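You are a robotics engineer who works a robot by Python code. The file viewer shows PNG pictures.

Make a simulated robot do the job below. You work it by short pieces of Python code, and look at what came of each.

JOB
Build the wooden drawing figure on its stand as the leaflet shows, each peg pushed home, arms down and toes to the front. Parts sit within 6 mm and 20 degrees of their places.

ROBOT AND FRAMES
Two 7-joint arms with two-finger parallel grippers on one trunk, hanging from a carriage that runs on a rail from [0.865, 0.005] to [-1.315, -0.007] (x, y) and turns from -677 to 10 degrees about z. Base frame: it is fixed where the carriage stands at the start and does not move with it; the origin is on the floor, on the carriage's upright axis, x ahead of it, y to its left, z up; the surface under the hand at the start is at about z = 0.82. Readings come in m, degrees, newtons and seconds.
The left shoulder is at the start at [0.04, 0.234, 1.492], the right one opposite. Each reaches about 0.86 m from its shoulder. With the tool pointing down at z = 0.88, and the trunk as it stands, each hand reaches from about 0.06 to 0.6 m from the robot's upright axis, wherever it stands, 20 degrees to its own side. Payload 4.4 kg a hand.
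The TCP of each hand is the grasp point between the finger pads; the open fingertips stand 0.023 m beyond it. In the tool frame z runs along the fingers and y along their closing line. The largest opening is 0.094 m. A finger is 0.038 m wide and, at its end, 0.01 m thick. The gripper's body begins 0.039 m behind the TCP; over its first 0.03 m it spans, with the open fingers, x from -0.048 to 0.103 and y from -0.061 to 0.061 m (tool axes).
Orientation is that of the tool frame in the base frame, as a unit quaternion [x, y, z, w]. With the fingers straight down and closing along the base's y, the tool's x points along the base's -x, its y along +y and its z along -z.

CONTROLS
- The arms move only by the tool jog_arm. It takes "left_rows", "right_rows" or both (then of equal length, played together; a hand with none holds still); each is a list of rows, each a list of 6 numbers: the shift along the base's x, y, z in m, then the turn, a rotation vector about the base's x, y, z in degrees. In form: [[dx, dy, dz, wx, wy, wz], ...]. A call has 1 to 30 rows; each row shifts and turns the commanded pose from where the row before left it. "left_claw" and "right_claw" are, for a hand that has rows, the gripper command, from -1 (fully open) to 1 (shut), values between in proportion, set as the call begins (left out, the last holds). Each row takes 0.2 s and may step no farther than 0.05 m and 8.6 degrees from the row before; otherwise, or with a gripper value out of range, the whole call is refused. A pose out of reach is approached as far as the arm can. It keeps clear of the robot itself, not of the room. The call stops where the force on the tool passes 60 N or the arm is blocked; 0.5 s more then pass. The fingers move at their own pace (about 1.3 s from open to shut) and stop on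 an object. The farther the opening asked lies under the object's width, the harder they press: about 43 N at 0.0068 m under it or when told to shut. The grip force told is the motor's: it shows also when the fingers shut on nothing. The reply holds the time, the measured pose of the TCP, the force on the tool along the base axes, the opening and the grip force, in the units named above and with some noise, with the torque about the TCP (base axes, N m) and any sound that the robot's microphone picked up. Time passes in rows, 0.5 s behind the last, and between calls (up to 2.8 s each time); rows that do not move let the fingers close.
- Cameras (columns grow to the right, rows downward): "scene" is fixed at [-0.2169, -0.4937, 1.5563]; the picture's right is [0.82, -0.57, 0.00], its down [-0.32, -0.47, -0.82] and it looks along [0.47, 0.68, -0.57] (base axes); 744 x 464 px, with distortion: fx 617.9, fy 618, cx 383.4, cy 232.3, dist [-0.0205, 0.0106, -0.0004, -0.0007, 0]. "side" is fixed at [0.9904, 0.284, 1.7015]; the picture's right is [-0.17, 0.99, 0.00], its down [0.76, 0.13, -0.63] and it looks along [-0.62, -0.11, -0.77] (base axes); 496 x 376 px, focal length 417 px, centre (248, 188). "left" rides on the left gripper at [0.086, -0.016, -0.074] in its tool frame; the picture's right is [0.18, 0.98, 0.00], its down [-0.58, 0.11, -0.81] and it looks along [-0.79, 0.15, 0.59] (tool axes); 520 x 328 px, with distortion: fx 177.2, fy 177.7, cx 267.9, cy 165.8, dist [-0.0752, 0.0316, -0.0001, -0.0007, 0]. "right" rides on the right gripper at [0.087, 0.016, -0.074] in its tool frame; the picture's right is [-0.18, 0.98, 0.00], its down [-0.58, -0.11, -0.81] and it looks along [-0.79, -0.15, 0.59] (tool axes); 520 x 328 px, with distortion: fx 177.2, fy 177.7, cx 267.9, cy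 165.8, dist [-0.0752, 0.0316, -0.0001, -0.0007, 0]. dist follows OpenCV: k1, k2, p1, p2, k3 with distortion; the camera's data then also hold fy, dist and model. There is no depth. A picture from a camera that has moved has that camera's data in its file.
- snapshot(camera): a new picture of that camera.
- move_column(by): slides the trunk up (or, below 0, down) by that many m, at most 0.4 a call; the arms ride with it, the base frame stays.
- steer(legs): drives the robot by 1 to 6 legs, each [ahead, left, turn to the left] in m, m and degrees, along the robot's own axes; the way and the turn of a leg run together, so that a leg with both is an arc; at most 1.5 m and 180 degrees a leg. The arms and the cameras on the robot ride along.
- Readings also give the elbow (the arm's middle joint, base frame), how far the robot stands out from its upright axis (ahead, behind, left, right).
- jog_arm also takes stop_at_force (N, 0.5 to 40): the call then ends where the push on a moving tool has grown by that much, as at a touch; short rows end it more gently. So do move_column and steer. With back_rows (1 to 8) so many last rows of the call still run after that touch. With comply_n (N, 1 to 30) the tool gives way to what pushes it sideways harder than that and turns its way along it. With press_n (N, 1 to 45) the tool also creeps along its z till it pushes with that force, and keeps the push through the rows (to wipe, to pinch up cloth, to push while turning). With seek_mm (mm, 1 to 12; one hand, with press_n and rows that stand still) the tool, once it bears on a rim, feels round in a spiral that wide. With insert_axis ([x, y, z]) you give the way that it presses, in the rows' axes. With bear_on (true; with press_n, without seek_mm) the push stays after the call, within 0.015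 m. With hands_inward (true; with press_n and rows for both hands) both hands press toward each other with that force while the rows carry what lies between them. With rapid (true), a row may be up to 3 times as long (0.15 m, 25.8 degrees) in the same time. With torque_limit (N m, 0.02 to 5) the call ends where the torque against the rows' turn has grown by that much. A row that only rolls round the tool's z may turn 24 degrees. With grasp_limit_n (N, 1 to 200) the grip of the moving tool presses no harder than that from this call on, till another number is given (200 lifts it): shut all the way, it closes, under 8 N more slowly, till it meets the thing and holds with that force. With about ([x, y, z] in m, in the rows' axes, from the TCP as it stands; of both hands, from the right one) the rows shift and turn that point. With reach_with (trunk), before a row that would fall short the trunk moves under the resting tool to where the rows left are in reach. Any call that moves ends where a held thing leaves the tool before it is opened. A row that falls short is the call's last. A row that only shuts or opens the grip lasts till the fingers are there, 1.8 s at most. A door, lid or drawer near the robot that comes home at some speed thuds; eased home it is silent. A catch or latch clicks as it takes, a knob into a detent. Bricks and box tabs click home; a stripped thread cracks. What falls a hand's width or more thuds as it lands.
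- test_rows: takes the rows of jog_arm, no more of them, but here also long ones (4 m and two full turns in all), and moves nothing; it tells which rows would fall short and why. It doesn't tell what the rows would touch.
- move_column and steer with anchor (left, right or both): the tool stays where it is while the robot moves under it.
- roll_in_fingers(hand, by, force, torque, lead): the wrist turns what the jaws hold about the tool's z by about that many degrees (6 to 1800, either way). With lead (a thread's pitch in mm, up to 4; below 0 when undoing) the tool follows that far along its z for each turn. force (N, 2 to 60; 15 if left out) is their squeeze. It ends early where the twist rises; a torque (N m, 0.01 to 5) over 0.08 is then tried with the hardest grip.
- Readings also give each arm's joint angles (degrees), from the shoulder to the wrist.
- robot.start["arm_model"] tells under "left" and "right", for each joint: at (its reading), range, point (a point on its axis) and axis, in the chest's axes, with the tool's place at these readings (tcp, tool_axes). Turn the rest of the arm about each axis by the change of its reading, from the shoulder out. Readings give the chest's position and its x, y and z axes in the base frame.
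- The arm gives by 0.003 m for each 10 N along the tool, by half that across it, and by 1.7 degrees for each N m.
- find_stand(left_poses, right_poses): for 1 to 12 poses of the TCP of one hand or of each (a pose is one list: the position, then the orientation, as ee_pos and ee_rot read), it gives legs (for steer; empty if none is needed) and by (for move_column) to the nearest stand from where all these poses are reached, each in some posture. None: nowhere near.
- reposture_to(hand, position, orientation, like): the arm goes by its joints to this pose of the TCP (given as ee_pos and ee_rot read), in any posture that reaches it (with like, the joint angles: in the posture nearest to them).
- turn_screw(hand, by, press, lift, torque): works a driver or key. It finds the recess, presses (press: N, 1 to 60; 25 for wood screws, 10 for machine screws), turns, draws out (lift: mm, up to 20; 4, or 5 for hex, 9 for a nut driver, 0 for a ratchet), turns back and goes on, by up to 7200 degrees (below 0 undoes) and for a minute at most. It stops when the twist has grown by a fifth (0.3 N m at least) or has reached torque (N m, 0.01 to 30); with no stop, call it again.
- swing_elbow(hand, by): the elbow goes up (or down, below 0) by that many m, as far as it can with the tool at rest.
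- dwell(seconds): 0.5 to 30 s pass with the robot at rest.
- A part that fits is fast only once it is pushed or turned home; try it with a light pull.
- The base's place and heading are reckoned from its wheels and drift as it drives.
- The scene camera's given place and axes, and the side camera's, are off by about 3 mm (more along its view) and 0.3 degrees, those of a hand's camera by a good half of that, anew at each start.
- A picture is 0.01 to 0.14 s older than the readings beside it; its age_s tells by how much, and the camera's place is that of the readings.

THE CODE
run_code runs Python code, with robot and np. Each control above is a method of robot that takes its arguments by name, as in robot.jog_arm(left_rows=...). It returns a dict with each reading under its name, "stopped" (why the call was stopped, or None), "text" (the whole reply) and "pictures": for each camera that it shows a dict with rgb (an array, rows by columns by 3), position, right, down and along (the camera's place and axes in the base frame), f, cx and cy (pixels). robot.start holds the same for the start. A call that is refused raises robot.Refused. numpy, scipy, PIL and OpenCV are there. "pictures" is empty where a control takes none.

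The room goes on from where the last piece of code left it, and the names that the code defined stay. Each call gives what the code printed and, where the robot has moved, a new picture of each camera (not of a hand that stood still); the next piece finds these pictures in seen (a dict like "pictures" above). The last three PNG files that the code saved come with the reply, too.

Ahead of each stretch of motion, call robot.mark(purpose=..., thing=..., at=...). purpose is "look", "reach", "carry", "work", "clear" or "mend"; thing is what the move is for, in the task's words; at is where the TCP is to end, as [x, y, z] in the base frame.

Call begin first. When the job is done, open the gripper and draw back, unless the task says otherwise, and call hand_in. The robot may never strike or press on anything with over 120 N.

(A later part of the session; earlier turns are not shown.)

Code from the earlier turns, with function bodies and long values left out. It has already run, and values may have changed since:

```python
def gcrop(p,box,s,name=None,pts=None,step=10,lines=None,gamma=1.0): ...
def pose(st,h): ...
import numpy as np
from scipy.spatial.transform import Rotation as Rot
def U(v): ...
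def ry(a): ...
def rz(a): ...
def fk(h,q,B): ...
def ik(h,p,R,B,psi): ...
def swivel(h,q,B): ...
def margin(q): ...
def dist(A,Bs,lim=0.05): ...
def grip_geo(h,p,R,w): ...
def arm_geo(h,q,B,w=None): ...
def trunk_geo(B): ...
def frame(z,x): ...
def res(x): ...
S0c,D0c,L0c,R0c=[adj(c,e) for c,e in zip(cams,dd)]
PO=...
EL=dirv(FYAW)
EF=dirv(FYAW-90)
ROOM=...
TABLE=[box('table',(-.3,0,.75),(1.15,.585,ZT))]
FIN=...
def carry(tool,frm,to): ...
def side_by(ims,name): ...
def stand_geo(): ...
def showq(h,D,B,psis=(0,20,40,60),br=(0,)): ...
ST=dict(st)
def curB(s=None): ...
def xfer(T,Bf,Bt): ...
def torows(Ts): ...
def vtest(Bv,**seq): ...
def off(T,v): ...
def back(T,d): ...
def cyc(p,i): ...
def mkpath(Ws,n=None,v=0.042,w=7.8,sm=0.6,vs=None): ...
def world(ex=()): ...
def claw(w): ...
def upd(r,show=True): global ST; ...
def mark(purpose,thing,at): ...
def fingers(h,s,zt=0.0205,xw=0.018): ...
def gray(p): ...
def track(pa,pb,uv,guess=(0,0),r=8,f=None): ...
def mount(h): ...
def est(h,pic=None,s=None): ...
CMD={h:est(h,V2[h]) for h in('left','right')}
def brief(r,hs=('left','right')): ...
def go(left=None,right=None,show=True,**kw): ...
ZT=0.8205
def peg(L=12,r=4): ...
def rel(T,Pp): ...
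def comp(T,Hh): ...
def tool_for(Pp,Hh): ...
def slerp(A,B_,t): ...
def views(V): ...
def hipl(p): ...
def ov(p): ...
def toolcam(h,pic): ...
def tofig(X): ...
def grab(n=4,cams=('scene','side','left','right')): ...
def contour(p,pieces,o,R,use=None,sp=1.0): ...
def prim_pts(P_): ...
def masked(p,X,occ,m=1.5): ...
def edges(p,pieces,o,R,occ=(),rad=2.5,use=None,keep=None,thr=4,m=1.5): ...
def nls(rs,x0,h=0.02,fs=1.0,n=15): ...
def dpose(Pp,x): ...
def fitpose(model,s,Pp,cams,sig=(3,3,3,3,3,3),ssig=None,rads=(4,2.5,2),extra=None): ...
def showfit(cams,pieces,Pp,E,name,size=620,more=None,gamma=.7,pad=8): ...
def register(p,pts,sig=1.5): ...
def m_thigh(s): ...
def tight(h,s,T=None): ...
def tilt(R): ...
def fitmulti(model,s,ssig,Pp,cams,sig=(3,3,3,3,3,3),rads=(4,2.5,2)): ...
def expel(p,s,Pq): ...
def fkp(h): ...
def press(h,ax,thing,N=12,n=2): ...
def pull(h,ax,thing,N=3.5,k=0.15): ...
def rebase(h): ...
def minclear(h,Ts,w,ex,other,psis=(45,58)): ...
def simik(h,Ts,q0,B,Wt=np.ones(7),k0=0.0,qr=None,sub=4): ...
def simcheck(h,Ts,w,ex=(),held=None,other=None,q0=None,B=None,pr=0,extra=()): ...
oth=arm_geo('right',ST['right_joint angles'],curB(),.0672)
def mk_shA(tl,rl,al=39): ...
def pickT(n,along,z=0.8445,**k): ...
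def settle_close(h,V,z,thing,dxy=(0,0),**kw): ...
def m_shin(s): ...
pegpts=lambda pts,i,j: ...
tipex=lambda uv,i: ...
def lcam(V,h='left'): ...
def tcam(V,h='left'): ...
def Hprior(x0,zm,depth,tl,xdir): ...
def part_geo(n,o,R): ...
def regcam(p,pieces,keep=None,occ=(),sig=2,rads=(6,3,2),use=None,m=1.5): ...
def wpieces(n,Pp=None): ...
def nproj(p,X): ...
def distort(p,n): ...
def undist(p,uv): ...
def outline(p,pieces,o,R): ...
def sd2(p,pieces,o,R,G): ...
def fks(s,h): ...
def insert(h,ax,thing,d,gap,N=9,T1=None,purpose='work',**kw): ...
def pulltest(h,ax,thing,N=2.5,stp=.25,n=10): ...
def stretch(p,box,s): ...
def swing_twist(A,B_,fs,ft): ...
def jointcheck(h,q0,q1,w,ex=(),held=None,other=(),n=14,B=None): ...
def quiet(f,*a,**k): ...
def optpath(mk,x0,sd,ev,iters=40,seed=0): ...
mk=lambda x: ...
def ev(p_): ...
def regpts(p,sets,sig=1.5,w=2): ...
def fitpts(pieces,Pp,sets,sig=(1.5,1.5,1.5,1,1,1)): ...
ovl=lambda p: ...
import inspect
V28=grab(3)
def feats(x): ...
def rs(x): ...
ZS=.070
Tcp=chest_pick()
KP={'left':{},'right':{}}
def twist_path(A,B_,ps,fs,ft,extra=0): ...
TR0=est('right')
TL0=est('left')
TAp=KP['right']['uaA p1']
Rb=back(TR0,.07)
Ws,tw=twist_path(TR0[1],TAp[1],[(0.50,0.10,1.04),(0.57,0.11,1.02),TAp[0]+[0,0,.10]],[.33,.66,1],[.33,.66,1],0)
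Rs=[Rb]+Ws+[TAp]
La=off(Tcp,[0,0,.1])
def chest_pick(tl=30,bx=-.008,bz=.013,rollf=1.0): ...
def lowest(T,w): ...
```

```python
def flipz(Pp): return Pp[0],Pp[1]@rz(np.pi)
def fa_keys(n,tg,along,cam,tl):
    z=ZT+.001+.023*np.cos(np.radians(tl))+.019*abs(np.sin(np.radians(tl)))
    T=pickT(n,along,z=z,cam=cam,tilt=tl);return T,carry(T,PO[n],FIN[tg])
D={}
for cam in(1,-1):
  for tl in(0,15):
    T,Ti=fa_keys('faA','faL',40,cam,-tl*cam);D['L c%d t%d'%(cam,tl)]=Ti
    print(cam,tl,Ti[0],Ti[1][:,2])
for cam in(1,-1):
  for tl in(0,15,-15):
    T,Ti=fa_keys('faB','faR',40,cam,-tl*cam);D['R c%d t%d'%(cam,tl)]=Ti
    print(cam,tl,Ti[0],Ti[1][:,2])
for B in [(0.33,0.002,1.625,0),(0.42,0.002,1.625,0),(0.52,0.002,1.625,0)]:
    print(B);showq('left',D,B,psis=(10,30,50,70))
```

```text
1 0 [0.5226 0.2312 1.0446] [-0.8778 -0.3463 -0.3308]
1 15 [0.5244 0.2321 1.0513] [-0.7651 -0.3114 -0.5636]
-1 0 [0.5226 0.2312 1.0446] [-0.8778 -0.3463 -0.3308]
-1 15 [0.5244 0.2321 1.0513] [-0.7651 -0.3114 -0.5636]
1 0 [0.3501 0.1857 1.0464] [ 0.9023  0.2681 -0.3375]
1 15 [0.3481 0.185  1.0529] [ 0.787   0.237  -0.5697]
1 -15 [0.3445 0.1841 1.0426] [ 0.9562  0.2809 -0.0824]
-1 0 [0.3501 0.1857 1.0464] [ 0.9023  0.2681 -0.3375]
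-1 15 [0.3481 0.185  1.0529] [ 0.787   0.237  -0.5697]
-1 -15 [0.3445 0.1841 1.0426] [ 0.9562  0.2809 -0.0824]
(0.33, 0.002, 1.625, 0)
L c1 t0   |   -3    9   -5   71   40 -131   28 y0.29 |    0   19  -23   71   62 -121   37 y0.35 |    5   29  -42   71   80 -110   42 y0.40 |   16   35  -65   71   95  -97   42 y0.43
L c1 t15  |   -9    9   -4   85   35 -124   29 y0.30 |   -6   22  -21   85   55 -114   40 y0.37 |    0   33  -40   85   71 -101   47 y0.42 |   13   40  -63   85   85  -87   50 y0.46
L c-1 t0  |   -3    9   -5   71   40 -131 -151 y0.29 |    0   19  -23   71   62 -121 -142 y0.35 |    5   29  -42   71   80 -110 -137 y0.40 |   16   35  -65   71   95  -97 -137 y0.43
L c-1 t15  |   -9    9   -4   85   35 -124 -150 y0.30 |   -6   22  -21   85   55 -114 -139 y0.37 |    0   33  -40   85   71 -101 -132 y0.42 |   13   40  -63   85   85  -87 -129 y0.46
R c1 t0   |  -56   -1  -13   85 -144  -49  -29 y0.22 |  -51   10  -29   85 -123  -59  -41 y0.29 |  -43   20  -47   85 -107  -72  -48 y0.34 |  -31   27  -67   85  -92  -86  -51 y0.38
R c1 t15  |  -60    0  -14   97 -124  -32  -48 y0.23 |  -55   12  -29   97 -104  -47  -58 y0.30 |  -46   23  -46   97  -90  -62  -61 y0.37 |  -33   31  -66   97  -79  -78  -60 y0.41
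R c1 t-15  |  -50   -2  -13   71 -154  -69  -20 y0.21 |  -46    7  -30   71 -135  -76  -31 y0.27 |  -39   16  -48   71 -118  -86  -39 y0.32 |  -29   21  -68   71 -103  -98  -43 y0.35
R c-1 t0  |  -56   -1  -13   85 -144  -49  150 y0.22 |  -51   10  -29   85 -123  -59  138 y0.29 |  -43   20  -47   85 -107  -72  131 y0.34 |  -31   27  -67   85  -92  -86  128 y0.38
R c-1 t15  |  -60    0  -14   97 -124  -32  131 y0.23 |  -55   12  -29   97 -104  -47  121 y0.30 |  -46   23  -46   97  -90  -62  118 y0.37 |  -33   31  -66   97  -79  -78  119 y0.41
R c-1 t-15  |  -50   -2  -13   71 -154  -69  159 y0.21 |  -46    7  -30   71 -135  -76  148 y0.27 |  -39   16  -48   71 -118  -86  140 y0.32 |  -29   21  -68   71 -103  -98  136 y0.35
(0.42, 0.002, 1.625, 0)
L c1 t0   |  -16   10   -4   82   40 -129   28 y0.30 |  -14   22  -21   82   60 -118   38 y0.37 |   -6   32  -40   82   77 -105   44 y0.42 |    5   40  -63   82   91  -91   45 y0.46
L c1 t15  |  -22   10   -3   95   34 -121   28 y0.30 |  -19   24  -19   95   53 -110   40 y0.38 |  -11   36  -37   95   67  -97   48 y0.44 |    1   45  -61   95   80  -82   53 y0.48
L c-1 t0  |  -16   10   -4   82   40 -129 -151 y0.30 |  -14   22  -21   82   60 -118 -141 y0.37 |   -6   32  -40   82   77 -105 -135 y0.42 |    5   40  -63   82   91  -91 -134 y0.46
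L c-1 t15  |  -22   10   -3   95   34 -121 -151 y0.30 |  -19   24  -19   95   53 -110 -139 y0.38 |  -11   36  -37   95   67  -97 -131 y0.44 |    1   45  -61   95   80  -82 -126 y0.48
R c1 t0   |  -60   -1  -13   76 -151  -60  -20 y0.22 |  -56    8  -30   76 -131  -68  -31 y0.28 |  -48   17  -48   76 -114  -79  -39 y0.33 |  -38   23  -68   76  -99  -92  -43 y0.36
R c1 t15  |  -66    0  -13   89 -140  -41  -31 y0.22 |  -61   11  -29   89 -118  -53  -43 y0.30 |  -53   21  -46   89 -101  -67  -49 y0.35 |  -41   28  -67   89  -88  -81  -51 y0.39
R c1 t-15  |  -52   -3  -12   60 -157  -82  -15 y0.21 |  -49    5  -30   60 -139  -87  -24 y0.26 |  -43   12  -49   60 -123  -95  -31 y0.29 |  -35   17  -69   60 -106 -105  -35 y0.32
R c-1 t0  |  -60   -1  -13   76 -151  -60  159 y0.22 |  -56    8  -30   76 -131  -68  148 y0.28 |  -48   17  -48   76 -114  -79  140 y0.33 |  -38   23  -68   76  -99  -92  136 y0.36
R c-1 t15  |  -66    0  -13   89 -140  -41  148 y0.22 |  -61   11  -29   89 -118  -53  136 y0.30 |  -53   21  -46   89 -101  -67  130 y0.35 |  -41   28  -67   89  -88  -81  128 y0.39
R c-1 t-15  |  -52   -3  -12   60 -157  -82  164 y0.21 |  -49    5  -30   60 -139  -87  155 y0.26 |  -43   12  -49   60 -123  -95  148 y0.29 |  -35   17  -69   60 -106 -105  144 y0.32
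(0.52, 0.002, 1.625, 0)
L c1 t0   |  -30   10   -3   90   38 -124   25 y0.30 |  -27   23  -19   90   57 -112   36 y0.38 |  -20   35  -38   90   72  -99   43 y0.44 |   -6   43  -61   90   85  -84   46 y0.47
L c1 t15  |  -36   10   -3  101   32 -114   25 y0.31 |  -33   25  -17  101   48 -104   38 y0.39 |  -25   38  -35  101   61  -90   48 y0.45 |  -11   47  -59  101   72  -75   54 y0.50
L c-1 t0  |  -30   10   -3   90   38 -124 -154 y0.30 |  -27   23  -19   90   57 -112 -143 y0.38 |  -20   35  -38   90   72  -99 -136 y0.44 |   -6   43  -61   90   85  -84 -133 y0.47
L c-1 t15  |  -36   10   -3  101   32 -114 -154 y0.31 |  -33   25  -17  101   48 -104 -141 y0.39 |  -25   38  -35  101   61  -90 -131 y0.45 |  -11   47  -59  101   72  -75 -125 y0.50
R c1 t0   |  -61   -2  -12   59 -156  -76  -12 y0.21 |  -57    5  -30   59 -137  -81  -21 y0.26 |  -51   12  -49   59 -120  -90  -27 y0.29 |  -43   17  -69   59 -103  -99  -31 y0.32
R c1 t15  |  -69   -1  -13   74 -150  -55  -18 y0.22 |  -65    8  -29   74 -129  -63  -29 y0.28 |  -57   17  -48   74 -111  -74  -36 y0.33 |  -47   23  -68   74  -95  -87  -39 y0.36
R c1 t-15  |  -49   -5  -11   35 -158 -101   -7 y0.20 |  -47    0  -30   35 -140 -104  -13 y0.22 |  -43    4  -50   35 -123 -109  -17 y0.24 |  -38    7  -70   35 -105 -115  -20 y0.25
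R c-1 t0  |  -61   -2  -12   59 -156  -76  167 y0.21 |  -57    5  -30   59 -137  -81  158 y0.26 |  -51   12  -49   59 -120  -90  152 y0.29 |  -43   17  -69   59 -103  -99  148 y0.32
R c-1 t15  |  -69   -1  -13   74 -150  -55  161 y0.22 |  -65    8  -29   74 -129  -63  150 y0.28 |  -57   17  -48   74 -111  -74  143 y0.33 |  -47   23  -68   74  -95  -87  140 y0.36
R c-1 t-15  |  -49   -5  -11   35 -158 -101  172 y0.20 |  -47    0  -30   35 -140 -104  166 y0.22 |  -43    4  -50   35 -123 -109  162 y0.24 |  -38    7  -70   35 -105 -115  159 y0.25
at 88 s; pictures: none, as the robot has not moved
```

```python
B0=curB();DX=-.21;DZ=-.145
B1=(B0[0]+DX,B0[1]-.001,B0[2],B0[3]);B2=(B1[0],B1[1],B0[2]+DZ,B0[3]);B3=(B1[0],B1[1],1.625,B0[3])
Tcp=chest_pick(20,-.0065,.0145);print(Tcp[0],lowest(Tcp,.088))
TL0=CMD['left'];TR0=est('right');print(TL0[0],TR0[0],CMD['right'][0])
hb=U(np.r_[-TL0[1][:2,2],0])
Lend=off(back(Tcp,.045),[-DX-.012,0,-DZ])
def mkL(x):
    L1=off(TL0,hb*.04+[0,0,.003]);L2=(L1[0]+np.array([.02,.035,.035])+x[:3],slerp(TL0[1],Lend[1],.12+x[3]))
    L3=(np.array([.575,.335,1.01])+x[4:7],slerp(TL0[1],Lend[1],.6))
    return [TL0]+mkpath([TL0,L1,L2,L3,Lend],vs=[.02,.03,.042,.042])
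pl=mkL(np.zeros(7));ql,_=simcheck('left',pl[4:],.031,q0=simik('left',pl[:5],ST['left_joint angles'],B0)[-1],pr=3);print(len(pl))
TAp=pickT('uaA',50,z=.847)
Ws,tw=twist_path(TR0[1],TAp[1],[(0.50,0.095,1.05),(0.56,0.085,1.05),TAp[0]+[0,0,.04]],[.25,.6,1],[.25,.6,1],0)
pr_=mkpath([TR0,back(TR0,.06)]+Ws[:2],vs=[.025,.04,.04],n=len(pl)-2);pr_=[TR0]+pr_
qr,_=simcheck('right',pr_[5:],.088,q0=simik('right',pr_[:6],ST['right_joint angles'],B0)[-1],pr=3)
print(robot.test_rows(left_rows=torows(pl),right_rows=torows(pr_))['text'])
# anchored drive
anch=[off(pr_[-1],[-DX*t,0,0]) for t in np.linspace(0,1,8)];qr1=simik('right',anch,qr[-1],B0)[-1];print(qr1,swivel('right',qr1,B0))
for t in np.linspace(0,1,6):
    Bt=(B0[0]+DX*t,)+B0[1:];print(dist(grip_geo('left',*off(Lend,[DX*t,0,0]),.031)+arm_geo('left',ql[-1],Bt),world(),.2),end=' ')
print()
for t in np.linspace(0,1,4):
    Bt=(B1[0],B1[1],B0[2]+DZ*t,0);print(dist(grip_geo('left',*off(Lend,[DX,0,DZ*t]),.031)+arm_geo('left',ql[-1],Bt),world(),.2),dist(grip_geo('right',*off(pr_[-1],[0,0,DZ*t]),.088)+arm_geo('right',qr1,Bt),world()+TABLE,.2))
R2=off(pr_[-1],[0,0,DZ]);p2=mkpath([R2,Ws[2],TAp],vs=[.04,.02]);qr2,_=simcheck('right',p2,.034,ex=('uaA',),q0=qr1,B=B2,pr=2)
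seq=pr_[2::2]+[pr_[-1]]+anch[2::2]+[xfer(T,B2,B0) for T in p2];print(len(seq))
print(vtest(None,right=seq,left=[pl[6],Lend]+[Lend]*(len(seq)-2)))
```

```text
[0.3987 0.3649 0.8571] 0.0018152645511151366
[0.4669 0.2181 0.9057] [0.4382 0.2023 1.0452] [0.4363 0.2002 1.0493]
left n 12 step 0.027 7.6 err 0.0000 maxdq 11 minmargin 5 min|q6| 76 qend [-47  49 -26 122   7 -76  25] psi 53 
    grip (0.0196, 'tip', 'shinB', 0) arm (0.0027, 'elbow', 'wall', 12) part (9,) other (0.1, None, None, 0)
[[ -16   14  -30   51   45 -108   18]
 [ -25   26  -29   81   41 -109   22]
 [ -32   36  -28  102   33 -100   21]
 [ -40   45  -27  116   20  -87   22]
 [ -47   49  -26  122    7  -76   25]]
17
right n 11 step 0.016 7.2 err 0.0000 maxdq 15 minmargin 14 min|q6| 36 qend [-52  -9 -32 108   4 -62 -35] psi 15 
    grip (0.0371, 'tip', 'pelvis', 0) arm (0.1, None, None, 0) part (9,) other (0.1, None, None, 0)
[[ -36    9  -55   83   88  -40 -127]
 [ -38   13  -52   95   60  -38  -85]
 [ -46    6  -41  103   34  -48  -58]
 [ -51   -5  -34  107   11  -58  -40]]
every row is in reach
[-24.7736 -16.6138 -22.5977 100.5892   9.6852 -81.8927 -33.6068] 3.271994122879674
(0.0027, 'elbow', 'wall') (0.0027, 'elbow', 'wall') (0.0027, 'elbow', 'wall') (0.0027, 'elbow', 'wall') (0.0027, 'elbow', 'wall') (0.0027, 'elbow', 'wall') 
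(0.0033, 'elbow', 'wall') (0.094, 'tip', 'pelvis')
(0.0033, 'elbow', 'wall') (0.0955, 'tip', 'pelvis')
(0.0033, 'elbow', 'wall') (0.0834, 'tip', 'table')
(0.0033, 'elbow', 'wall') (0.0351, 'tip', 'table')
right n 11 step 0.019 7.2 err 0.0010 maxdq 12 minmargin 0 min|q6| 77 qend [  5 -23 -43  57 -13 -77  40] psi 30 
    grip (0.024, 'pod', 'shirt', 11) arm (0.1, None, None, 0) part (9,) other (0.1, None, None, 0)
[[-25 -17 -23 101  10 -82 -34]
 [-23 -20 -24  98   2 -80 -26]
 [-19 -23 -27  91 -10 -78  -8]
 [-10 -23 -34  81 -17 -80  14]
 [  1 -23 -42  67 -16 -83  36]
 [  4 -23 -43  59 -14 -78  40]]
24
right hand would fall short: row 16 (row 16: the arm would meet the robot's body; short by 0.008 m and 3.0 degrees; another posture of the arm reaches the last pose; with reach_with the robot looks for a place from which the rows are in reach)
at 88 s; pictures: scene, side
```

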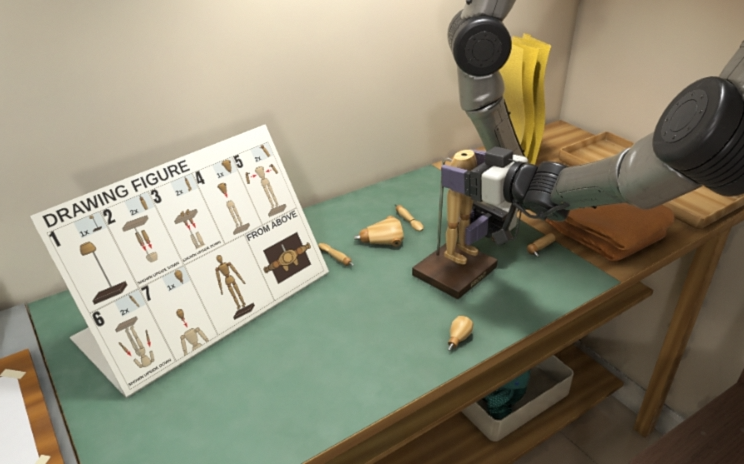

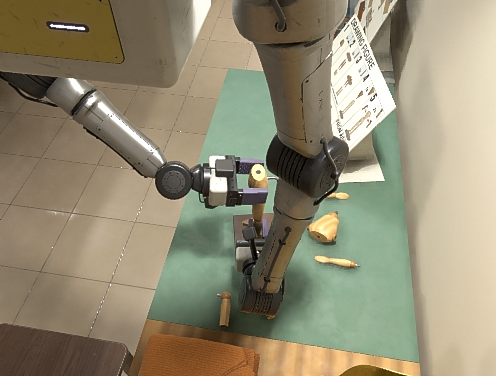

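```python
DX=-.235
B1=(B0[0]+DX,B0[1]-.001,B0[2],B0[3])
Tcp=chest_pick(15,-.005,.0145);print(Tcp[0],lowest(Tcp,.088))
Hc=rel(Tcp,PO['chest']);Tci=tool_for(FIN['chest'],Hc)
Lend=off(back(Tcp,.07),[-DX-.015,0,0])
def mkL(x):
    L1=off(TL0,hb*.04+[0,0,.003]);L2=(L1[0]+np.array([.03,.03,.012])+x[:3],slerp(TL0[1],Lend[1],.15+x[3]))
    L3=(np.array([.60,.325,.928])+x[4:7],slerp(TL0[1],Lend[1],.6))
    return [TL0]+mkpath([TL0,L1,L2,L3,Lend],vs=[.02,.03,.042,.042])
pl=mkL(np.zeros(7));ql,_=simcheck('left',pl,.031,ex=('shinB','shinA'),pr=3,other=oth);print(len(pl),Lend[0])
simcheck('left',pl[4:],.031,q0=ql[4])
for t in np.linspace(0,1,6):
    Bt=(B0[0]+DX*t,)+B0[1:];print(dist(grip_geo('left',*off(Lend,[DX*t,0,0]),.031)+arm_geo('left',ql[-1],Bt),world(),.2),end=' ')
anch=[off(TR0,[-DX*t,0,0]) for t in np.linspace(0,1,8)];qr1=simik('right',anch,ST['right_joint angles'],B0)[-1];print('\n',qr1,swivel('right',qr1,B0))
oth1=arm_geo('right',qr1,B1)+grip_geo('right',*TR0,.067)
p2=mkpath([off(Lend,[DX,0,0]),Tcp]);q2,_=simcheck('left',p2,.088,ex=('chest',),q0=ql[-1],B=B1,other=oth1)
Tpre=off(Tci,[0,0,.018])
p3=mkpath([Tcp,off(Tcp,[0,0,.04]),(np.array([.41,.33,1.07]),slerp(Tcp[1],Tci[1],.6)),(Tpre[0]+[-.008,.04,.012],slerp(Tcp[1],Tci[1],.95)),off(Tpre,[0,0,.008]),Tpre],vs=[.03,.042,.042,.025,.01])
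q3,_=simcheck('left',p3,.073,ex=('chest',),held=('chest',Hc),q0=q2[-1],B=B1,other=oth1,pr=3)
TBp=pickT('uaB',50,z=.847);DZ=-.15
Lh=off(TBp,[0,0,.035-DZ])
for ex in(0,):
    Ws,tw=twist_path(Tci[1],TBp[1],[(0.47,0.31,1.13),(0.55,0.30,1.08),Lh[0]],[.33,.66,1],[.33,.66,1],ex);print(tw)
    p4=mkpath([Tci,back(Tci,.05)]+Ws);q4,_=simcheck('left',p4,.088,q0=q3[-1],B=B1,extra=part_geo('chest',*FIN['chest']),pr=3)
```

```text
[0.3989 0.3649 0.8566] 0.0025078213005194083
left n 16 step 0.024 7.6 err 0.0032 maxdq 9 minmargin 8 min|q6| 59 qend [-34  39 -32  97   4 -59  20] psi 48 
    grip (0.0149, 'tip', 'rod', 0) arm (0.0127, 'wcable', 'yellow', 11) part (9,) other (0.0347, 'cam', 'slide', 0)
[[ -17   12  -31   46   44 -104   17]
 [ -16   13  -30   47   44 -106   17]
 [ -19   20  -31   67   41 -106   19]
 [ -23   29  -32   83   33  -95   17]
 [ -28   35  -32   93   22  -79   16]
 [ -34   39  -32   97    6  -61   20]]
17 [0.6239 0.3509 0.925 ]
left n 12 step 0.024 7.6 err 0.0000 maxdq 9 minmargin 8 min|q6| 59 qend [-34  39 -32  97   4 -59  20] psi 48 
    grip (0.0208, 'tip', 'shinB', 0) arm (0.0127, 'wcable', 'yellow', 7) part (9,) other (0.1, None, None, 0)
(0.0498, 'body', 'yellow') (0.0533, 'elbow', 'wall') (0.0533, 'elbow', 'wall') (0.0489, 'wcable', 'rod') (0.0248, 'wrist', 'rod') (0.0283, 'wrist', 'rod') 
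 [ -12.2006   -1.9199  -51.672    72.8831   89.2155  -49.3227 -114.0988] 45.646701162974914
left n 4 step 0.026 0.0 err 0.0010 maxdq 7 minmargin 32 min|q6| 49 qend [-27  33 -34  78   5 -49  17] psi 45 
    grip (0.0297, 'tip', 'faB', 4) arm (0.0229, 'wrist', 'rod', 2) part (9,) other (0.0457, 'wrist', 'tip', 0)
left n 18 step 0.027 7.6 err 0.0000 maxdq 8 minmargin 14 min|q6| 3 qend [-36  67 -43 119 -10  29  16] psi 73 
    grip (0.0325, 'tip', 'faB', 0) arm (-0.0644, 'elbow', 'wall', 14) part (0.0057, 'chest peg', 'pelvis', 18) other (0.0277, 'chest', 'pod', 18)
[[-27  33 -34  78   5 -49  17]
 [-33  41 -33  94   7 -50  17]
 [-42  53 -32 106  10 -29  14]
 [-49  64 -30 112   9  -5  12]
 [-52  71 -30 116   6  15  10]
 [-45  72 -37 120  -3  28  11]
 [-36  67 -43 119 -10  29  16]]
-104.2958330355536
left n 20 step 0.027 7.6 err 0.0180 maxdq 22 minmargin 24 min|q6| 3 qend [  46   51 -110  108   37  -55  109] psi 102 
    grip (0.0075, 'tip', 'chest', 0) arm (-0.0688, 'elbow', 'wall', 7) part (9,) other (0.1, None, None, 0)
[[ -36   67  -43  119  -10   29   16]
 [ -42   73  -39  115   -3   33   15]
 [ -34   78  -45  118    1   19   35]
 [   0   80  -76  120  -12    3   72]
 [  43   73 -117  120   10  -14   78]
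 [  46   65 -116  117   23  -32   89]
 [  46   55 -111  112   33  -50  104]]
at 88 s; pictures: none, as the robot has not moved
```

```python
DX=-.22;DZ=-.15
B1=(B0[0]+DX,B0[1]-.001,B0[2],B0[3]);B2=(B1[0],B1[1],B0[2]+DZ,B0[3]);B3=(B1[0],B1[1],1.625,B0[3])
def simanch(h,T,q0,Ba,Bb,w,ex=(),n=8,other=None):
    q=np.array(q0,float);Wd=world(ex)+(other or []);best=(9,);Bs=[tuple(np.array(Ba)*(1-t)+np.array(Bb)*t) for t in np.linspace(0,1,n+1)];m6=999;mm=999
    for a,b in zip(Bs[:-1],Bs[1:]):
        q=simik(h,[xfer(T,a,b),T],q,b)[-1];best=min(best,dist(arm_geo(h,q,b),Wd,.15),key=lambda x:x[0]);m6=min(m6,abs(q[5]));mm=min(mm,margin(q))
    print(' anch',h,np.round(q).astype(int),'psi %.0f'%swivel(h,q,Bb),best,'min|q6| %.0f margin %.0f'%(m6,mm));return q
def atpsi(h,T,B,psi,like):
    return min(ik(h,*T,B,psi),key=lambda q:np.abs(np.array(q)-like).sum())
Lh=off(back(Tcp,.035),[0,.004,.015])
def mkL(x):
    L1=off(TL0,hb*.04+[0,0,.003]);L2=(L1[0]+np.array([.008,.05,.018])+x[:3],slerp(TL0[1],Lh[1],.2+x[3]))
    L3=(np.array([.475,.345,.928])+x[4:7],slerp(TL0[1],Lh[1],.6))
    return mkpath([L1,L2,L3,Lh],vs=[.035,.042,.042])
pl=mkL(np.zeros(7));qa=simik('left',[TL0,pl[0]],ST['left_joint angles'],B0)[-1]
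ql,_=simcheck('left',pl,.088,q0=qa,pr=3)
print('elbow z',[(ps,round(fk('left',atpsi('left',Lh,B0,ps,ql[-1]),B0)['E'][2],3)) for ps in(50,40,30,20,10,0)])
q=simanch('left',Lh,ql[-1],B0,B1,.088)
print('elbow z',[(ps,round(fk('left',atpsi('left',Lh,B1,ps,q),B1)['E'][2],3)) for ps in(50,40,30,20,10,0)])
Tl=off(Tcp,[0,0,B3[2]-B2[2]]);Tpre=off(Tci,[0,0,.018])
def mk3(x):
    Ra=Rot.from_rotvec(np.radians(x[3:6])).as_matrix()@slerp(Tl[1],Tci[1],.5)
    return mkpath([Tl,(np.array([.41,.31,1.12])+x[:3]*1e-3,Ra),(Tpre[0]+[-.005,.025,.012],slerp(Ra,Tci[1],.92)),off(Tpre,[0,0,.006]),Tpre],vs=[.042,.042,.025,.01])
for ps in(25,10):
    print('--- psi',ps)
    qb=simanch('left',Lh,atpsi('left',Lh,B1,ps,q),B1,B2,.088)
    qc,_=simcheck('left',mkpath([Lh,Tcp]),.088,ex=('chest',),q0=qb,B=B2)
    for x in([0]*6,[0,0,0,0,20,0],[0,0,0,-15,20,0],[0,-20,-20,-10,35,0]):
        simcheck('left',mk3(np.array(x,float)),.073,ex=('chest',),held=('chest',Hc),q0=qc[-1],B=B3)
```

```text
left n 13 step 0.022 7.6 err 0.0000 maxdq 11 minmargin 7 min|q6| 35 qend [-55  30 -27  82 -22 -35  34] psi 39 
    grip (0.0228, 'tip', 'shinB', 4) arm (0.0218, 'wrist', 'shirt', 0) part (9,) other (0.1, None, None, 0)
[[ -14   13  -30   47   45 -108   17]
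 [ -23   22  -30   69   41 -104   18]
 [ -33   31  -31   85   31  -86   17]
 [ -44   36  -32   90   13  -63   21]
 [ -54   32  -28   84  -17  -38   33]]
elbow z [(50, np.float64(1.37)), (40, np.float64(1.375)), (30, np.float64(1.378)), (20, np.float64(1.378)), (10, np.float64(1.376)), (0, np.float64(1.372))]
 anch left [-34  37 -31  92   4 -55  18] psi 46 (0.023, 'wrist', 'rod') min|q6| 38 margin 13
elbow z [(50, np.float64(1.32)), (40, np.float64(1.314)), (30, np.float64(1.307)), (20, np.float64(1.3)), (10, np.float64(1.293)), (0, np.float64(1.286))]
--- psi 25
 anch left [-55  31  -4 124   6 -74   1] psi 29 (0.0258, 'wrist', 'rod') min|q6| 58 margin 11
left n 3 step 0.026 0.0 err 0.0000 maxdq 5 minmargin 11 min|q6| 68 qend [-51  30  -7 114   4 -68   0] psi 28 
    grip (0.0297, 'tip', 'faB', 3) arm (0.025, 'wrist', 'rod', 1) part (9,) other (0.1, None, None, 0)
left n 16 step 0.017 7.6 err 0.0000 maxdq 11 minmargin 3 min|q6| 1 qend [-21  67 -64 112   5  32   0] psi 80 
    grip (0.0461, 'tip', 'rod', 5) arm (-0.0584, 'elbow', 'wall', 11) part (0.0057, 'chest peg', 'pelvis', 16) other (0.1, None, None, 0)
left n 17 step 0.017 7.5 err 0.0000 maxdq 22 minmargin 5 min|q6| 16 qend [ -54   39   -8  112  122  -50 -128] psi 36 
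    grip (0.0468, 'tip', 'rod', 4) arm (-0.0483, 'elbow', 'wall', 10) part (0.0057, 'chest peg', 'pelvis', 17) other (0.1, None, None, 0)
left n 17 step 0.016 7.8 err 0.0000 maxdq 15 minmargin 6 min|q6| 32 qend [ -54   35   -4  112  117  -55 -124] psi 30 
    grip (0.0475, 'tip', 'rod', 4) arm (-0.0351, 'elbow', 'wall', 8) part (0.0057, 'chest peg', 'pelvis', 17) other (0.1, None, None, 0)
left n 19 step 0.014 7.5 err 0.0000 maxdq 11 minmargin 7 min|q6| 47 qend [ -54   29    0  112  112  -60 -122] psi 23 
    grip (0.0366, 'tip', 'rod', 5) arm (0.0083, 'elbow', 'wall', 9) part (0.0057, 'chest peg', 'pelvis', 19) other (0.1, None, None, 0)
--- psi 10
 anch left [-55  18   5 124   4 -75 -15] psi 12 (0.0304, 'wcable', 'rod') min|q6| 59 margin 11
left n 3 step 0.026 0.0 err 0.0000 maxdq 5 minmargin 11 min|q6| 69 qend [-51  17   3 114   3 -69 -15] psi 12 
    grip (0.0297, 'tip', 'faB', 3) arm (0.0305, 'wcable', 'rod', 0) part (9,) other (0.1, None, None, 0)
left n 16 step 0.017 7.6 err 0.0000 maxdq 27 minmargin 1 min|q6| 2 qend [-10  68 -77 112  16  33  -9] psi 85 
    grip (0.0461, 'tip', 'rod', 5) arm (-0.0598, 'elbow', 'wall', 10) part (0.0057, 'chest peg', 'pelvis', 16) other (0.1, None, None, 0)
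left n 17 step 0.017 7.5 err 0.0000 maxdq 12 minmargin 4 min|q6| 44 qend [ -54   29    1  112  112  -61 -121] psi 22 
    grip (0.0468, 'tip', 'rod', 4) arm (0.0409, 'elbow', 'wall', 10) part (0.0057, 'chest peg', 'pelvis', 17) other (0.1, None, None, 0)
left n 17 step 0.016 7.8 err 0.0000 maxdq 11 minmargin 6 min|q6| 54 qend [ -54   24    4  112  108  -65 -119] psi 17 
    grip (0.0475, 'tip', 'rod', 4) arm (0.0454, 'elbow', 'wall', 8) part (0.0057, 'chest peg', 'pelvis', 17) other (0.1, None, None, 0)
left n 19 step 0.014 7.5 err 0.0000 maxdq 10 minmargin 9 min|q6| 65 qend [ -54   19    8  112  104  -71 -117] psi 10 
    grip (0.0366, 'tip', 'rod', 5) arm (0.0839, 'elbow', 'wall', 8) part (0.0057, 'chest peg', 'pelvis', 19) other (0.1, None, None, 0)
at 88 s; pictures: none, as the robot has not moved
```

```python
Rb=back(TR0,.055);qra=simik('right',[TR0,Rb],ST['right_joint angles'],B0)[-1]
qrb=simanch('right',Rb,qra,B0,B1,.088);qrc=simanch('right',Rb,qrb,B1,B2,.088)
print('elbow z',[(ps,round(fk('right',atpsi('right',Rb,B2,ps,qrc),B2)['E'][2],3)) for ps in(40,50,60,70,80,90)])
def mkR(x):
    Ws,tw=twist_path(TR0[1],TAp[1],[np.array((0.52,0.125,1.01))+x[:3]*1e-3,np.array((0.60,0.145,.94))+x[3:6]*1e-3,TAp[0]+[0,0,.035]],np.array([.33,.66,1])+np.r_[x[6:8],0]/100,np.array([.33,.66,1])+np.r_[x[8:10],0]/100,0)
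    return mkpath([Rb]+Ws+[TAp],vs=[.04,.04,.04,.02])
pre=[Rb,xfer(Rb,B1,B0),xfer(Rb,B2,B0)]
for x in([0]*10,[0,0,0,0,0,0,-20,-25,15,20],[0,0,0,0,0,0,15,20,-15,-25],[0,-20,0,0,-30,-20,-20,-25,15,20]):
    p=mkR(np.array(x,float));qq,_=simcheck('right',p,.088,ex=('uaA',),q0=qrc,B=B2)
    seq=pre+[xfer(T,B2,B0) for T in p[1:]]
    print(vtest(None,right=seq,left=[pl[0],pl[5],Lh]+[Lh]*(len(seq)-3)))
```

```text
anch right [ -14    5  -51   81   90  -51 -112] psi 46 (0.15, None, None) min|q6| 43 margin 28
 anch right [-17  10 -55 113  69 -51 -78] psi 49 (0.15, None, None) min|q6| 49 margin 30
elbow z [(40, np.float64(1.084)), (50, np.float64(1.075)), (60, np.float64(1.072)), (70, np.float64(1.073)), (80, np.float64(1.078)), (90, np.float64(1.088))]
right n 20 step 0.020 7.6 err 0.0000 maxdq 10 minmargin 0 min|q6| 51 qend [  6 -23 -43  57 -12 -78  40] psi 30 
    grip (0.0208, 'finger', 'shirt', 19) arm (0.1, None, None, 0) part (9,) other (0.1, None, None, 0)
right hand would fall short: row 19 (row 19: the arm would meet the robot's body; short by 0.01 m and 5.0 degrees; another posture of the arm reaches the last pose; with reach_with the robot looks for a place from which the rows are in reach)
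right n 22 step 0.019 7.6 err 0.0000 maxdq 8 minmargin 2 min|q6| 51 qend [  8 -21 -48  57  -8 -78  43] psi 36 
    grip (0.0208, 'finger', 'shirt', 21) arm (0.1, None, None, 0) part (9,) other (0.1, None, None, 0)
right hand would fall short: row 22 (row 22: the arm would meet the robot's body; short by 0.005 m and 3.0 degrees; another posture of the arm reaches the last pose; with reach_with the robot looks for a place from which the rows are in reach)
right n 22 step 0.021 7.6 err 0.0000 maxdq 9 minmargin 0 min|q6| 51 qend [  6 -23 -43  57 -12 -78  40] psi 30 
    grip (0.0208, 'finger', 'shirt', 21) arm (0.1, None, None, 0) part (9,) other (0.1, None, None, 0)
right hand would fall short: row 19 (row 19: the arm would meet the robot's body; short by 0.003 m and 2.0 degrees; another posture of the arm reaches the last pose; with reach_with the robot looks for a place from which the rows are in reach)
right n 22 step 0.022 7.6 err 0.0000 maxdq 9 minmargin 2 min|q6| 51 qend [  8 -21 -48  57  -7 -79  43] psi 37 
    grip (0.0208, 'finger', 'shirt', 21) arm (0.1, None, None, 0) part (9,) other (0.1, None, None, 0)
right hand would fall short: row 22 (row 22: the arm would meet the robot's body; short by 0.004 m and 2.0 degrees; another posture of the arm reaches the last pose; with reach_with the robot looks for a place from which the rows are in reach)
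at 88 s; pictures: scene, side
```

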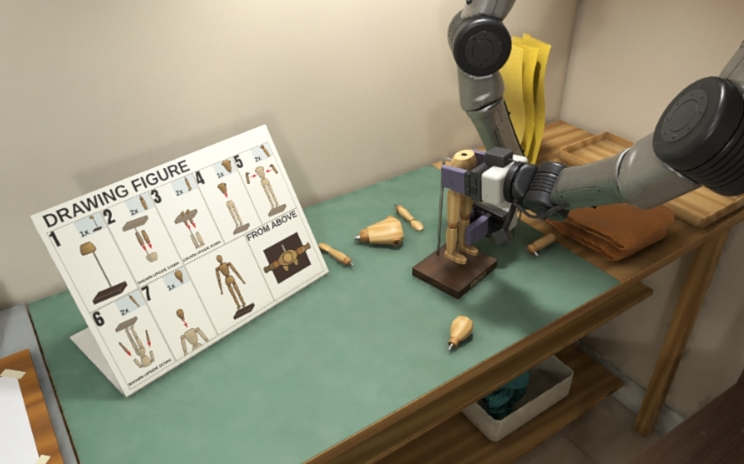

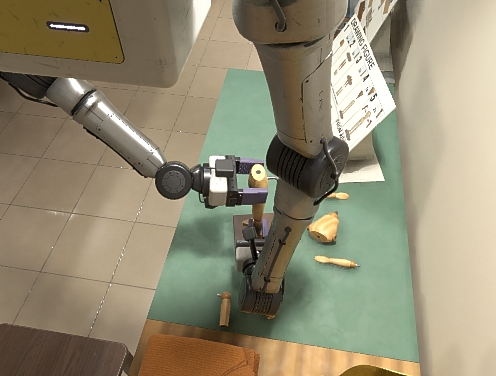

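```python
for cx,cz in[(0.365,1.50),(0.365,1.47),(0.365,1.45),(0.39,1.47)]:
    B1=(cx,B0[1]-.001,B0[2],8.7);B2=(B1[0],B1[1],cz,8.7);B3=(B1[0],B1[1],1.625,8.7);print(B2)
    qrb=simanch('right',Rb,qra,B0,B1,.088);qrc=simanch('right',Rb,qrb,B1,B2,.088)
    pre=[Rb,xfer(Rb,B1,B0),xfer(Rb,B2,B0)]
    for x in([0]*10,[0,0,0,0,0,0,-20,-25,15,20]):
        p=mkR(np.array(x,float));qq,_=simcheck('right',p,.088,ex=('uaA',),q0=qrc,B=B2)
        seq=pre+[xfer(T,B2,B0) for T in p[1:]]
        print(vtest(None,right=seq,left=[pl[0],pl[5],Lh]+[Lh]*(len(seq)-3)))
B3=(0.38,0.001,1.625,8.7)
showq('left',{'ci':Tci,'uaBp':TBp,'uaBi':KP['left']['uaB i1'],'L0':D['L c1 t0'],'L15':D['L c1 t15'],'R0':D['R c1 t0'],'R-':D['R c-1 t0']},B3,psis=(10,30,50,70))
showq('right',{'uaAi':KP['right']['uaA i1']},B3,psis=(30,50,70))
```

```text
(0.365, 0.0013999999999999998, 1.5, 8.7)
 anch right [ -18    6  -47   84   93  -46 -115] psi 43 (0.15, None, None) min|q6| 42 margin 29
 anch right [-20  11 -51 104  79 -43 -93] psi 46 (0.15, None, None) min|q6| 43 margin 30
right n 20 step 0.020 7.6 err 0.0000 maxdq 12 minmargin 0 min|q6| 43 qend [  7 -23 -32  47 -17 -66  42] psi 22 
    grip (0.0208, 'finger', 'shirt', 19) arm (0.1, None, None, 0) part (9,) other (0.1, None, None, 0)
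right hand would fall short: row 19 (row 19: the arm would meet the robot's body; short by 0.007 m and 4.0 degrees; another posture of the arm reaches the last pose; with reach_with the robot looks for a place from which the rows are in reach)
right n 22 step 0.019 7.6 err 0.0000 maxdq 9 minmargin 3 min|q6| 43 qend [  9 -20 -39  47 -11 -67  46] psi 30 
    grip (0.0208, 'finger', 'shirt', 21) arm (0.1, None, None, 0) part (9,) other (0.1, None, None, 0)
right hand would fall short: row 23 (row 23: the arm would meet the robot's body; short by 0.007 m and 1.0 degrees; another posture of the arm reaches the last pose; with reach_with the robot looks for a place from which the rows are in reach)
(0.365, 0.0013999999999999998, 1.47, 8.7)
 anch right [ -18    6  -47   84   93  -46 -115] psi 43 (0.15, None, None) min|q6| 42 margin 29
 anch right [-21  11 -51 109  73 -44 -86] psi 46 (0.15, None, None) min|q6| 43 margin 30
right n 20 step 0.020 7.6 err 0.0000 maxdq 10 minmargin 0 min|q6| 44 qend [  3 -23 -32  57 -18 -73  39] psi 18 
    grip (0.0208, 'finger', 'shirt', 19) arm (0.1, None, None, 0) part (9,) other (0.1, None, None, 0)
right hand would fall short: row 19 (row 19: the arm would meet the robot's body; short by 0.014 m and 8.0 degrees; another posture of the arm reaches the last pose; with reach_with the robot looks for a place from which the rows are in reach)
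right n 22 step 0.019 7.6 err 0.0000 maxdq 9 minmargin 3 min|q6| 44 qend [  5 -20 -38  57 -12 -74  44] psi 27 
    grip (0.0208, 'finger', 'shirt', 21) arm (0.1, None, None, 0) part (9,) other (0.1, None, None, 0)
right hand would fall short: row 23 (row 23: the arm would meet the robot's body; short by 0.014 m and 3.0 degrees; another posture of the arm reaches the last pose; with reach_with the robot looks for a place from which the rows are in reach)
(0.365, 0.0013999999999999998, 1.45, 8.7)
 anch right [ -18    6  -47   84   93  -46 -115] psi 43 (0.15, None, None) min|q6| 42 margin 29
 anch right [-21  11 -51 113  69 -45 -81] psi 46 (0.15, None, None) min|q6| 43 margin 30
right n 20 step 0.020 7.6 err 0.0000 maxdq 10 minmargin 0 min|q6| 45 qend [  1 -23 -32  62 -19 -77  38] psi 17 
    grip (0.0208, 'finger', 'shirt', 19) arm (0.1, None, None, 0) part (9,) other (0.1, None, None, 0)
right hand would fall short: row 19 (row 19: the arm would meet the robot's body; short by 0.014 m and 8.0 degrees; another posture of the arm reaches the last pose; with reach_with the robot looks for a place from which the rows are in reach)
right n 22 step 0.019 7.6 err 0.0000 maxdq 9 minmargin 3 min|q6| 45 qend [  4 -20 -38  62 -13 -78  42] psi 25 
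    grip (0.0208, 'finger', 'shirt', 21) arm (0.1, None, None, 0) part (9,) other (0.1, None, None, 0)
right hand would fall short: row 23 (row 23: the arm would meet the robot's body; short by 0.015 m and 3.0 degrees; another posture of the arm reaches the last pose; with reach_with the robot looks for a place from which the rows are in reach)
(0.39, 0.0013999999999999998, 1.47, 8.7)
 anch right [ -21    6  -48   84   92  -45 -117] psi 44 (0.15, None, None) min|q6| 42 margin 29
 anch right [-24  11 -52 110  72 -43 -87] psi 47 (0.15, None, None) min|q6| 42 margin 30
right n 20 step 0.020 7.6 err 0.0000 maxdq 10 minmargin 0 min|q6| 43 qend [ -1 -23 -32  60 -21 -73  40] psi 18 
    grip (0.0208, 'finger', 'shirt', 19) arm (0.1, None, None, 0) part (9,) other (0.1, None, None, 0)
right hand would fall short: row 18 (row 18: the arm would meet the robot's body; short by 0.006 m and 3.0 degrees; another posture of the arm reaches the last pose; with reach_with the robot looks for a place from which the rows are in reach)
right n 22 step 0.019 7.6 err 0.0000 maxdq 9 minmargin 2 min|q6| 43 qend [  1 -21 -37  60 -17 -74  42] psi 23 
    grip (0.0208, 'finger', 'shirt', 21) arm (0.1, None, None, 0) part (9,) other (0.1, None, None, 0)
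right hand would fall short: row 22 (row 22: the arm would meet the robot's body; short by 0.006 m and 3.0 degrees; another posture of the arm reaches the last pose; with reach_with the robot looks for a place from which the rows are in reach)
ci        |  -47   18    6  108   98  -78 -116 y0.32 |  -47   33   -6  108  110  -62 -121 y0.41 |  -42   48  -22  108  126  -47 -131 y0.48 |  -27   60  -48  108  151  -35 -150 y0.54
uaBp      |   -2    3   -9   51    3  -48   26 y0.26 |    0   10  -28   51   13  -46   39 y0.30 |    5   17  -47   51   22  -43   51 y0.33 |   12   21  -68   51   30  -39   63 y0.36
uaBi      |  -53   16    1   93  118  -70   54 y0.30 |  -51   29  -13   93  136  -58   43 y0.38 |  -45   42  -32   93  158  -49   27 y0.45 |  -31   51  -57   93 -175  -47    7 y0.50
L0        |   -5    6   -8   73   31 -134   23 y0.27 |   -1   16  -25   73   54 -125   35 y0.33 |    4   25  -44   73   73 -114   41 y0.39 |   15   32  -66   73   89 -101   43 y0.43
L15       |  -10    6   -7   87   26 -127   23 y0.27 |   -7   19  -23   87   48 -118   37 y0.35 |    0   29  -42   87   65 -106   45 y0.41 |   12   37  -64   87   79  -92   50 y0.45
R0        |  -58    0  -12   84 -156  -48  -21 y0.19 |  -53   12  -28   84 -133  -56  -36 y0.26 |  -45   22  -46   84 -115  -68  -45 y0.32 |  -34   29  -67   84  -99  -81  -49 y0.37
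R-        |  -58    0  -12   84 -156  -48  158 y0.19 |  -53   12  -28   84 -133  -56  143 y0.26 |  -45   22  -46   84 -115  -68  134 y0.32 |  -34   29  -67   84  -99  -81  130 y0.37
uaAi      |  -10   -7  -38   72   77  -67   56 y-0.16 |   -2    0  -55   72   92  -54   57 y-0.20 |    7    4  -72   72  110  -42   53 y-0.22
at 88 s; pictures: scene, side
```

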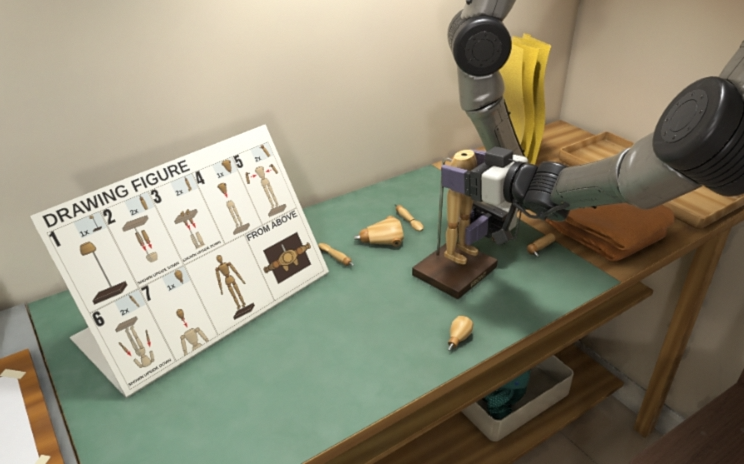

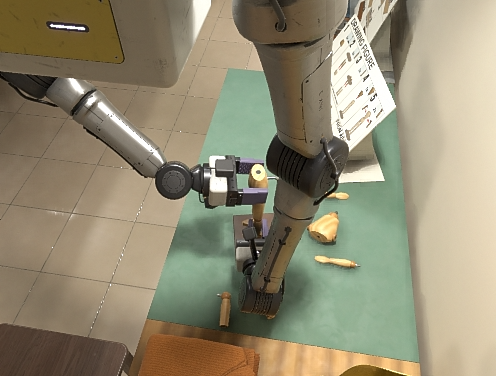

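```python
B1=(0.365,B0[1]-.001,B0[2],B0[3]);B3=(B1[0],B1[1],1.625,B0[3])
qrb=simanch('right',Rb,qra,B0,B1,.088)
print('elbow z',[(ps,round(float(fk('right',atpsi('right',Rb,B1,ps,qrb),B1)['E'][2]),3)) for ps in(46,60,70,80,90,100)])
HA=rel(pickT('uaA',50),PO['uaA']);TAi=tool_for(FIN['uaL'],HA)
for cz in(1.47,1.45):
  B2=(B1[0],B1[1],cz,B0[3])
  for ps in(70,85):
    print('---',cz,ps)
    qrc=simanch('right',Rb,atpsi('right',Rb,B1,ps,qrb),B1,B2,.088)
    for x in([0]*10,[0,0,0,0,0,0,-12,-15,10,12]):
        p=mkR(np.array(x,float));qq,_=simcheck('right',p,.034,ex=('uaA',),q0=qrc,B=B2);print('    minq2',qq[:,1].min())
    Tl_=off(TAp,[0,0,B3[2]-cz]);Tsb=off(TAi,EL*.05+EF*.03+[0,0,-.04])
    p=mkpath([Tl_,Tsb,off(TAi,EL*.018)]);q5,_=simcheck('right',p,.021,ex=('uaA',),q0=qq[-1],B=B3,held=('uaA',HA));print('    minq2',q5[:,1].min())
```

```text
anch right [ -15    6  -51   82   90  -51 -113] psi 47 (0.15, None, None) min|q6| 43 margin 29
elbow z [(46, 1.222), (60, 1.217), (70, 1.216), (80, 1.218), (90, 1.223), (100, 1.23)]
--- 1.47 70
 anch right [  7  20 -84 107  83 -21 -75] psi 83 (0.15, None, None) min|q6| 21 margin 37
right n 20 step 0.020 7.6 err 0.0000 maxdq 13 minmargin 3 min|q6| 21 qend [ 12 -20 -54  49  -2 -72  48] psi 46 
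    grip (0.0211, 'tip', 'pelvis', 0) arm (0.1, None, None, 0) part (9,) other (0.1, None, None, 0)
    minq2 -20.20227535898115
right n 21 step 0.020 7.6 err 0.0000 maxdq 11 minmargin 5 min|q6| 21 qend [ 15 -18 -62  49   5 -72  52] psi 55 
    grip (0.0211, 'tip', 'pelvis', 0) arm (0.1, None, None, 0) part (9,) other (0.1, None, None, 0)
    minq2 -18.39438999964355
right n 16 step 0.031 7.6 err 0.0000 maxdq 7 minmargin 3 min|q6| 72 qend [-11 -20 -24  65  60 -84  51] psi 11 
    grip (0.0345, 'tip', 'pelvis', 16) arm (0.1, None, None, 0) part (0.0439, 'uaA', 'pelvis', 16) other (0.1, None, None, 0)
    minq2 -20.001086324815883
--- 1.47 85
 anch right [  27   18 -107  107  128    1 -107] psi 108 (0.15, None, None) min|q6| 1 margin 35
right n 20 step 0.020 7.6 err 0.1904 maxdq 81 minmargin 0 min|q6| 1 qend [  68  -23 -147   71  164  -17  -39] psi 165 
    grip (0.0211, 'tip', 'pelvis', 0) arm (0.1, None, None, 0) part (9,) other (0.1, None, None, 0)
    minq2 -23.0
right n 21 step 0.020 7.6 err 0.1819 maxdq 89 minmargin 0 min|q6| 1 qend [  48  -23 -135   49   71  -49   85] psi 145 
    grip (0.0211, 'tip', 'pelvis', 0) arm (0.1, None, None, 0) part (9,) other (0.1, None, None, 0)
    minq2 -23.0
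right n 16 step 0.031 7.6 err 0.0000 maxdq 7 minmargin 0 min|q6| 38 qend [ 21   1 -91  65 132 -41  46] psi 91 
    grip (0.0345, 'tip', 'pelvis', 16) arm (0.1, None, None, 0) part (0.0439, 'uaA', 'pelvis', 16) other (0.1, None, None, 0)
    minq2 -23.0
--- 1.45 70
 anch right [  6  20 -83 111  75 -23 -67] psi 82 (0.15, None, None) min|q6| 21 margin 33
right n 20 step 0.020 7.6 err 0.0000 maxdq 11 minmargin 4 min|q6| 23 qend [ 10 -19 -54  55  -3 -77  48] psi 45 
    grip (0.0211, 'tip', 'pelvis', 0) arm (0.1, None, None, 0) part (9,) other (0.1, None, None, 0)
    minq2 -19.119321790625936
right n 21 step 0.020 7.6 err 0.0000 maxdq 9 minmargin 6 min|q6| 23 qend [ 13 -17 -60  55   3 -77  52] psi 53 
    grip (0.0211, 'tip', 'pelvis', 0) arm (0.1, None, None, 0) part (9,) other (0.1, None, None, 0)
    minq2 -17.26852206927747
right n 16 step 0.030 7.6 err 0.0000 maxdq 7 minmargin 2 min|q6| 77 qend [-11 -21 -23  65  59 -84  51] psi 9 
    grip (0.0345, 'tip', 'pelvis', 16) arm (0.1, None, None, 0) part (0.0439, 'uaA', 'pelvis', 16) other (0.1, None, None, 0)
    minq2 -20.76174088607732
--- 1.45 85
 anch right [  31   17 -111  111  130    5 -106] psi 113 (0.15, None, None) min|q6| 1 margin 33
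right n 20 step 0.020 7.6 err 0.1880 maxdq 60 minmargin 0 min|q6| 2 qend [  72  -23 -147   75  164  -17  -37] psi 166 
    grip (0.0211, 'tip', 'pelvis', 0) arm (0.1, None, None, 0) part (9,) other (0.1, None, None, 0)
    minq2 -23.0
right n 21 step 0.020 7.6 err 0.1794 maxdq 89 minmargin 0 min|q6| 3 qend [  53  -23 -136   55   73  -49   90] psi 149 
    grip (0.0211, 'tip', 'pelvis', 0) arm (0.1, None, None, 0) part (9,) other (0.1, None, None, 0)
    minq2 -23.0
right n 16 step 0.030 7.6 err 0.0000 maxdq 7 minmargin 0 min|q6| 36 qend [ 22   1 -92  65 134 -40  45] psi 92 
    grip (0.0345, 'tip', 'pelvis', 16) arm (0.1, None, None, 0) part (0.0439, 'uaA', 'pelvis', 16) other (0.1, None, None, 0)
    minq2 -23.0
at 88 s; pictures: none, as the robot has not moved
```

```python
import re
def firstfail(seq,left=None):
    t=vtest(None,right=seq,left=left or ([pl[0],pl[5],Lh]+[Lh]*(len(seq)-3)))
    m=re.search(r'right hand would fall short: row (\d+).*?short by ([\d.]+) m',t)
    qs=simik('right',[pose(ST,'right')]+seq,ST['right_joint angles'],curB(),sub=8)
    if m:
        i=int(m.group(1));stp=np.linalg.norm(seq[i-1][0]-seq[i-2][0]);f_=1-min(1,float(m.group(2))/stp);q=qs[i-1]*(1-f_)+qs[i]*f_
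        print('fail row',i,'q',np.round(q).astype(int),'E rel',np.round(fk('right',q,B0)['E']-np.array(B0[:3]),3),t[30:95])
    else: print(t[:60],'min q2',qs[:,1].min(),np.round(qs[-1]))
    return qs
for cx,cz,hd in[(0.365,1.45,0.2),(0.365,1.47,8.7),(0.5,1.45,0.2),(0.575,1.45,0.2),(0.25,1.42,0.2),(0.365,1.40,0.2)]:
    B1=(cx,B0[1]-.001,B0[2],hd);B2=(B1[0],B1[1],cz,hd);print(B2)
    pre=[Rb,xfer(Rb,B1,B0),xfer(Rb,B2,B0)]
    for x in([0]*10,[0,0,0,0,0,0,-20,-25,15,20]):
        p=mkR(np.array(x,float));firstfail(pre+[xfer(T,B2,B0) for T in p[1:]])
```

```text
(0.365, 0.0013999999999999998, 1.45, 0.2)
fail row 19 q [ -5 -20 -40  79 -10 -82  20] E rel [ 0.034 -0.09  -0.347] ow 19 (row 19: the arm would meet the robot's body; short by 0.01
fail row 22 q [  2 -18 -46  72  -5 -82  36] E rel [ 0.072 -0.098 -0.349] ow 22 (row 22: the arm would meet the robot's body; short by 0.00
(0.365, 0.0013999999999999998, 1.47, 8.7)
fail row 19 q [ -8 -19 -31  81 -11 -78  17] E rel [ 0.02  -0.095 -0.348] ow 19 (row 19: the arm would meet the robot's body; short by 0.01
fail row 23 q [  2 -18 -39  68 -11 -80  40] E rel [ 0.077 -0.1   -0.349] ow 23 (row 23: the arm would meet the robot's body; short by 0.01
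(0.5, 0.0013999999999999998, 1.45, 0.2)
fail row 16 q [-37 -21 -36 101 -12 -74 -14] E rel [-0.147 -0.086 -0.289] ow 16, 23 (row 16: the arm would meet the robot's body; short by 
fail row 20 q [-31 -20 -37  94 -11 -72  12] E rel [-0.116 -0.09  -0.31 ] ow 20 (row 20: the arm would meet the robot's body; short by 0.01
(0.575, 0.0013999999999999998, 1.45, 0.2)
fail row 13 q [-56 -15 -36 111   2 -64 -43] E rel [-0.24  -0.119 -0.222] ow 13, 23 (row 13: the arm would meet the robot's body; short by 
fail row 18 q [-47 -19 -33 102   0 -65  -7] E rel [-0.195 -0.095 -0.258] ow 18, 24, 25 (row 18: the arm would meet the robot's body; short
(0.25, 0.0013999999999999998, 1.42, 0.2)
every row is in reach min q2 -23.0 [ 28. -23. -53.  38.  10. -73.  43.]
fail row 25 q [ 29 -22 -57  40  14 -74  45] E rel [ 0.22  -0.07  -0.287] ow 25 (row 25: the arm would meet the robot's body; short by 0.00
(0.365, 0.0013999999999999998, 1.4, 0.2)
fail row 19 q [ -5 -19 -43  88 -10 -90  20] E rel [ 0.03  -0.089 -0.347] ow 19 (row 19: the arm would meet the robot's body; short by 0.01
fail row 22 q [  0 -18 -47  82  -6 -91  36] E rel [ 0.064 -0.097 -0.349] ow 22 (row 22: the arm would meet the robot's body; short by 0.00
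at 88 s; pictures: scene, side
```

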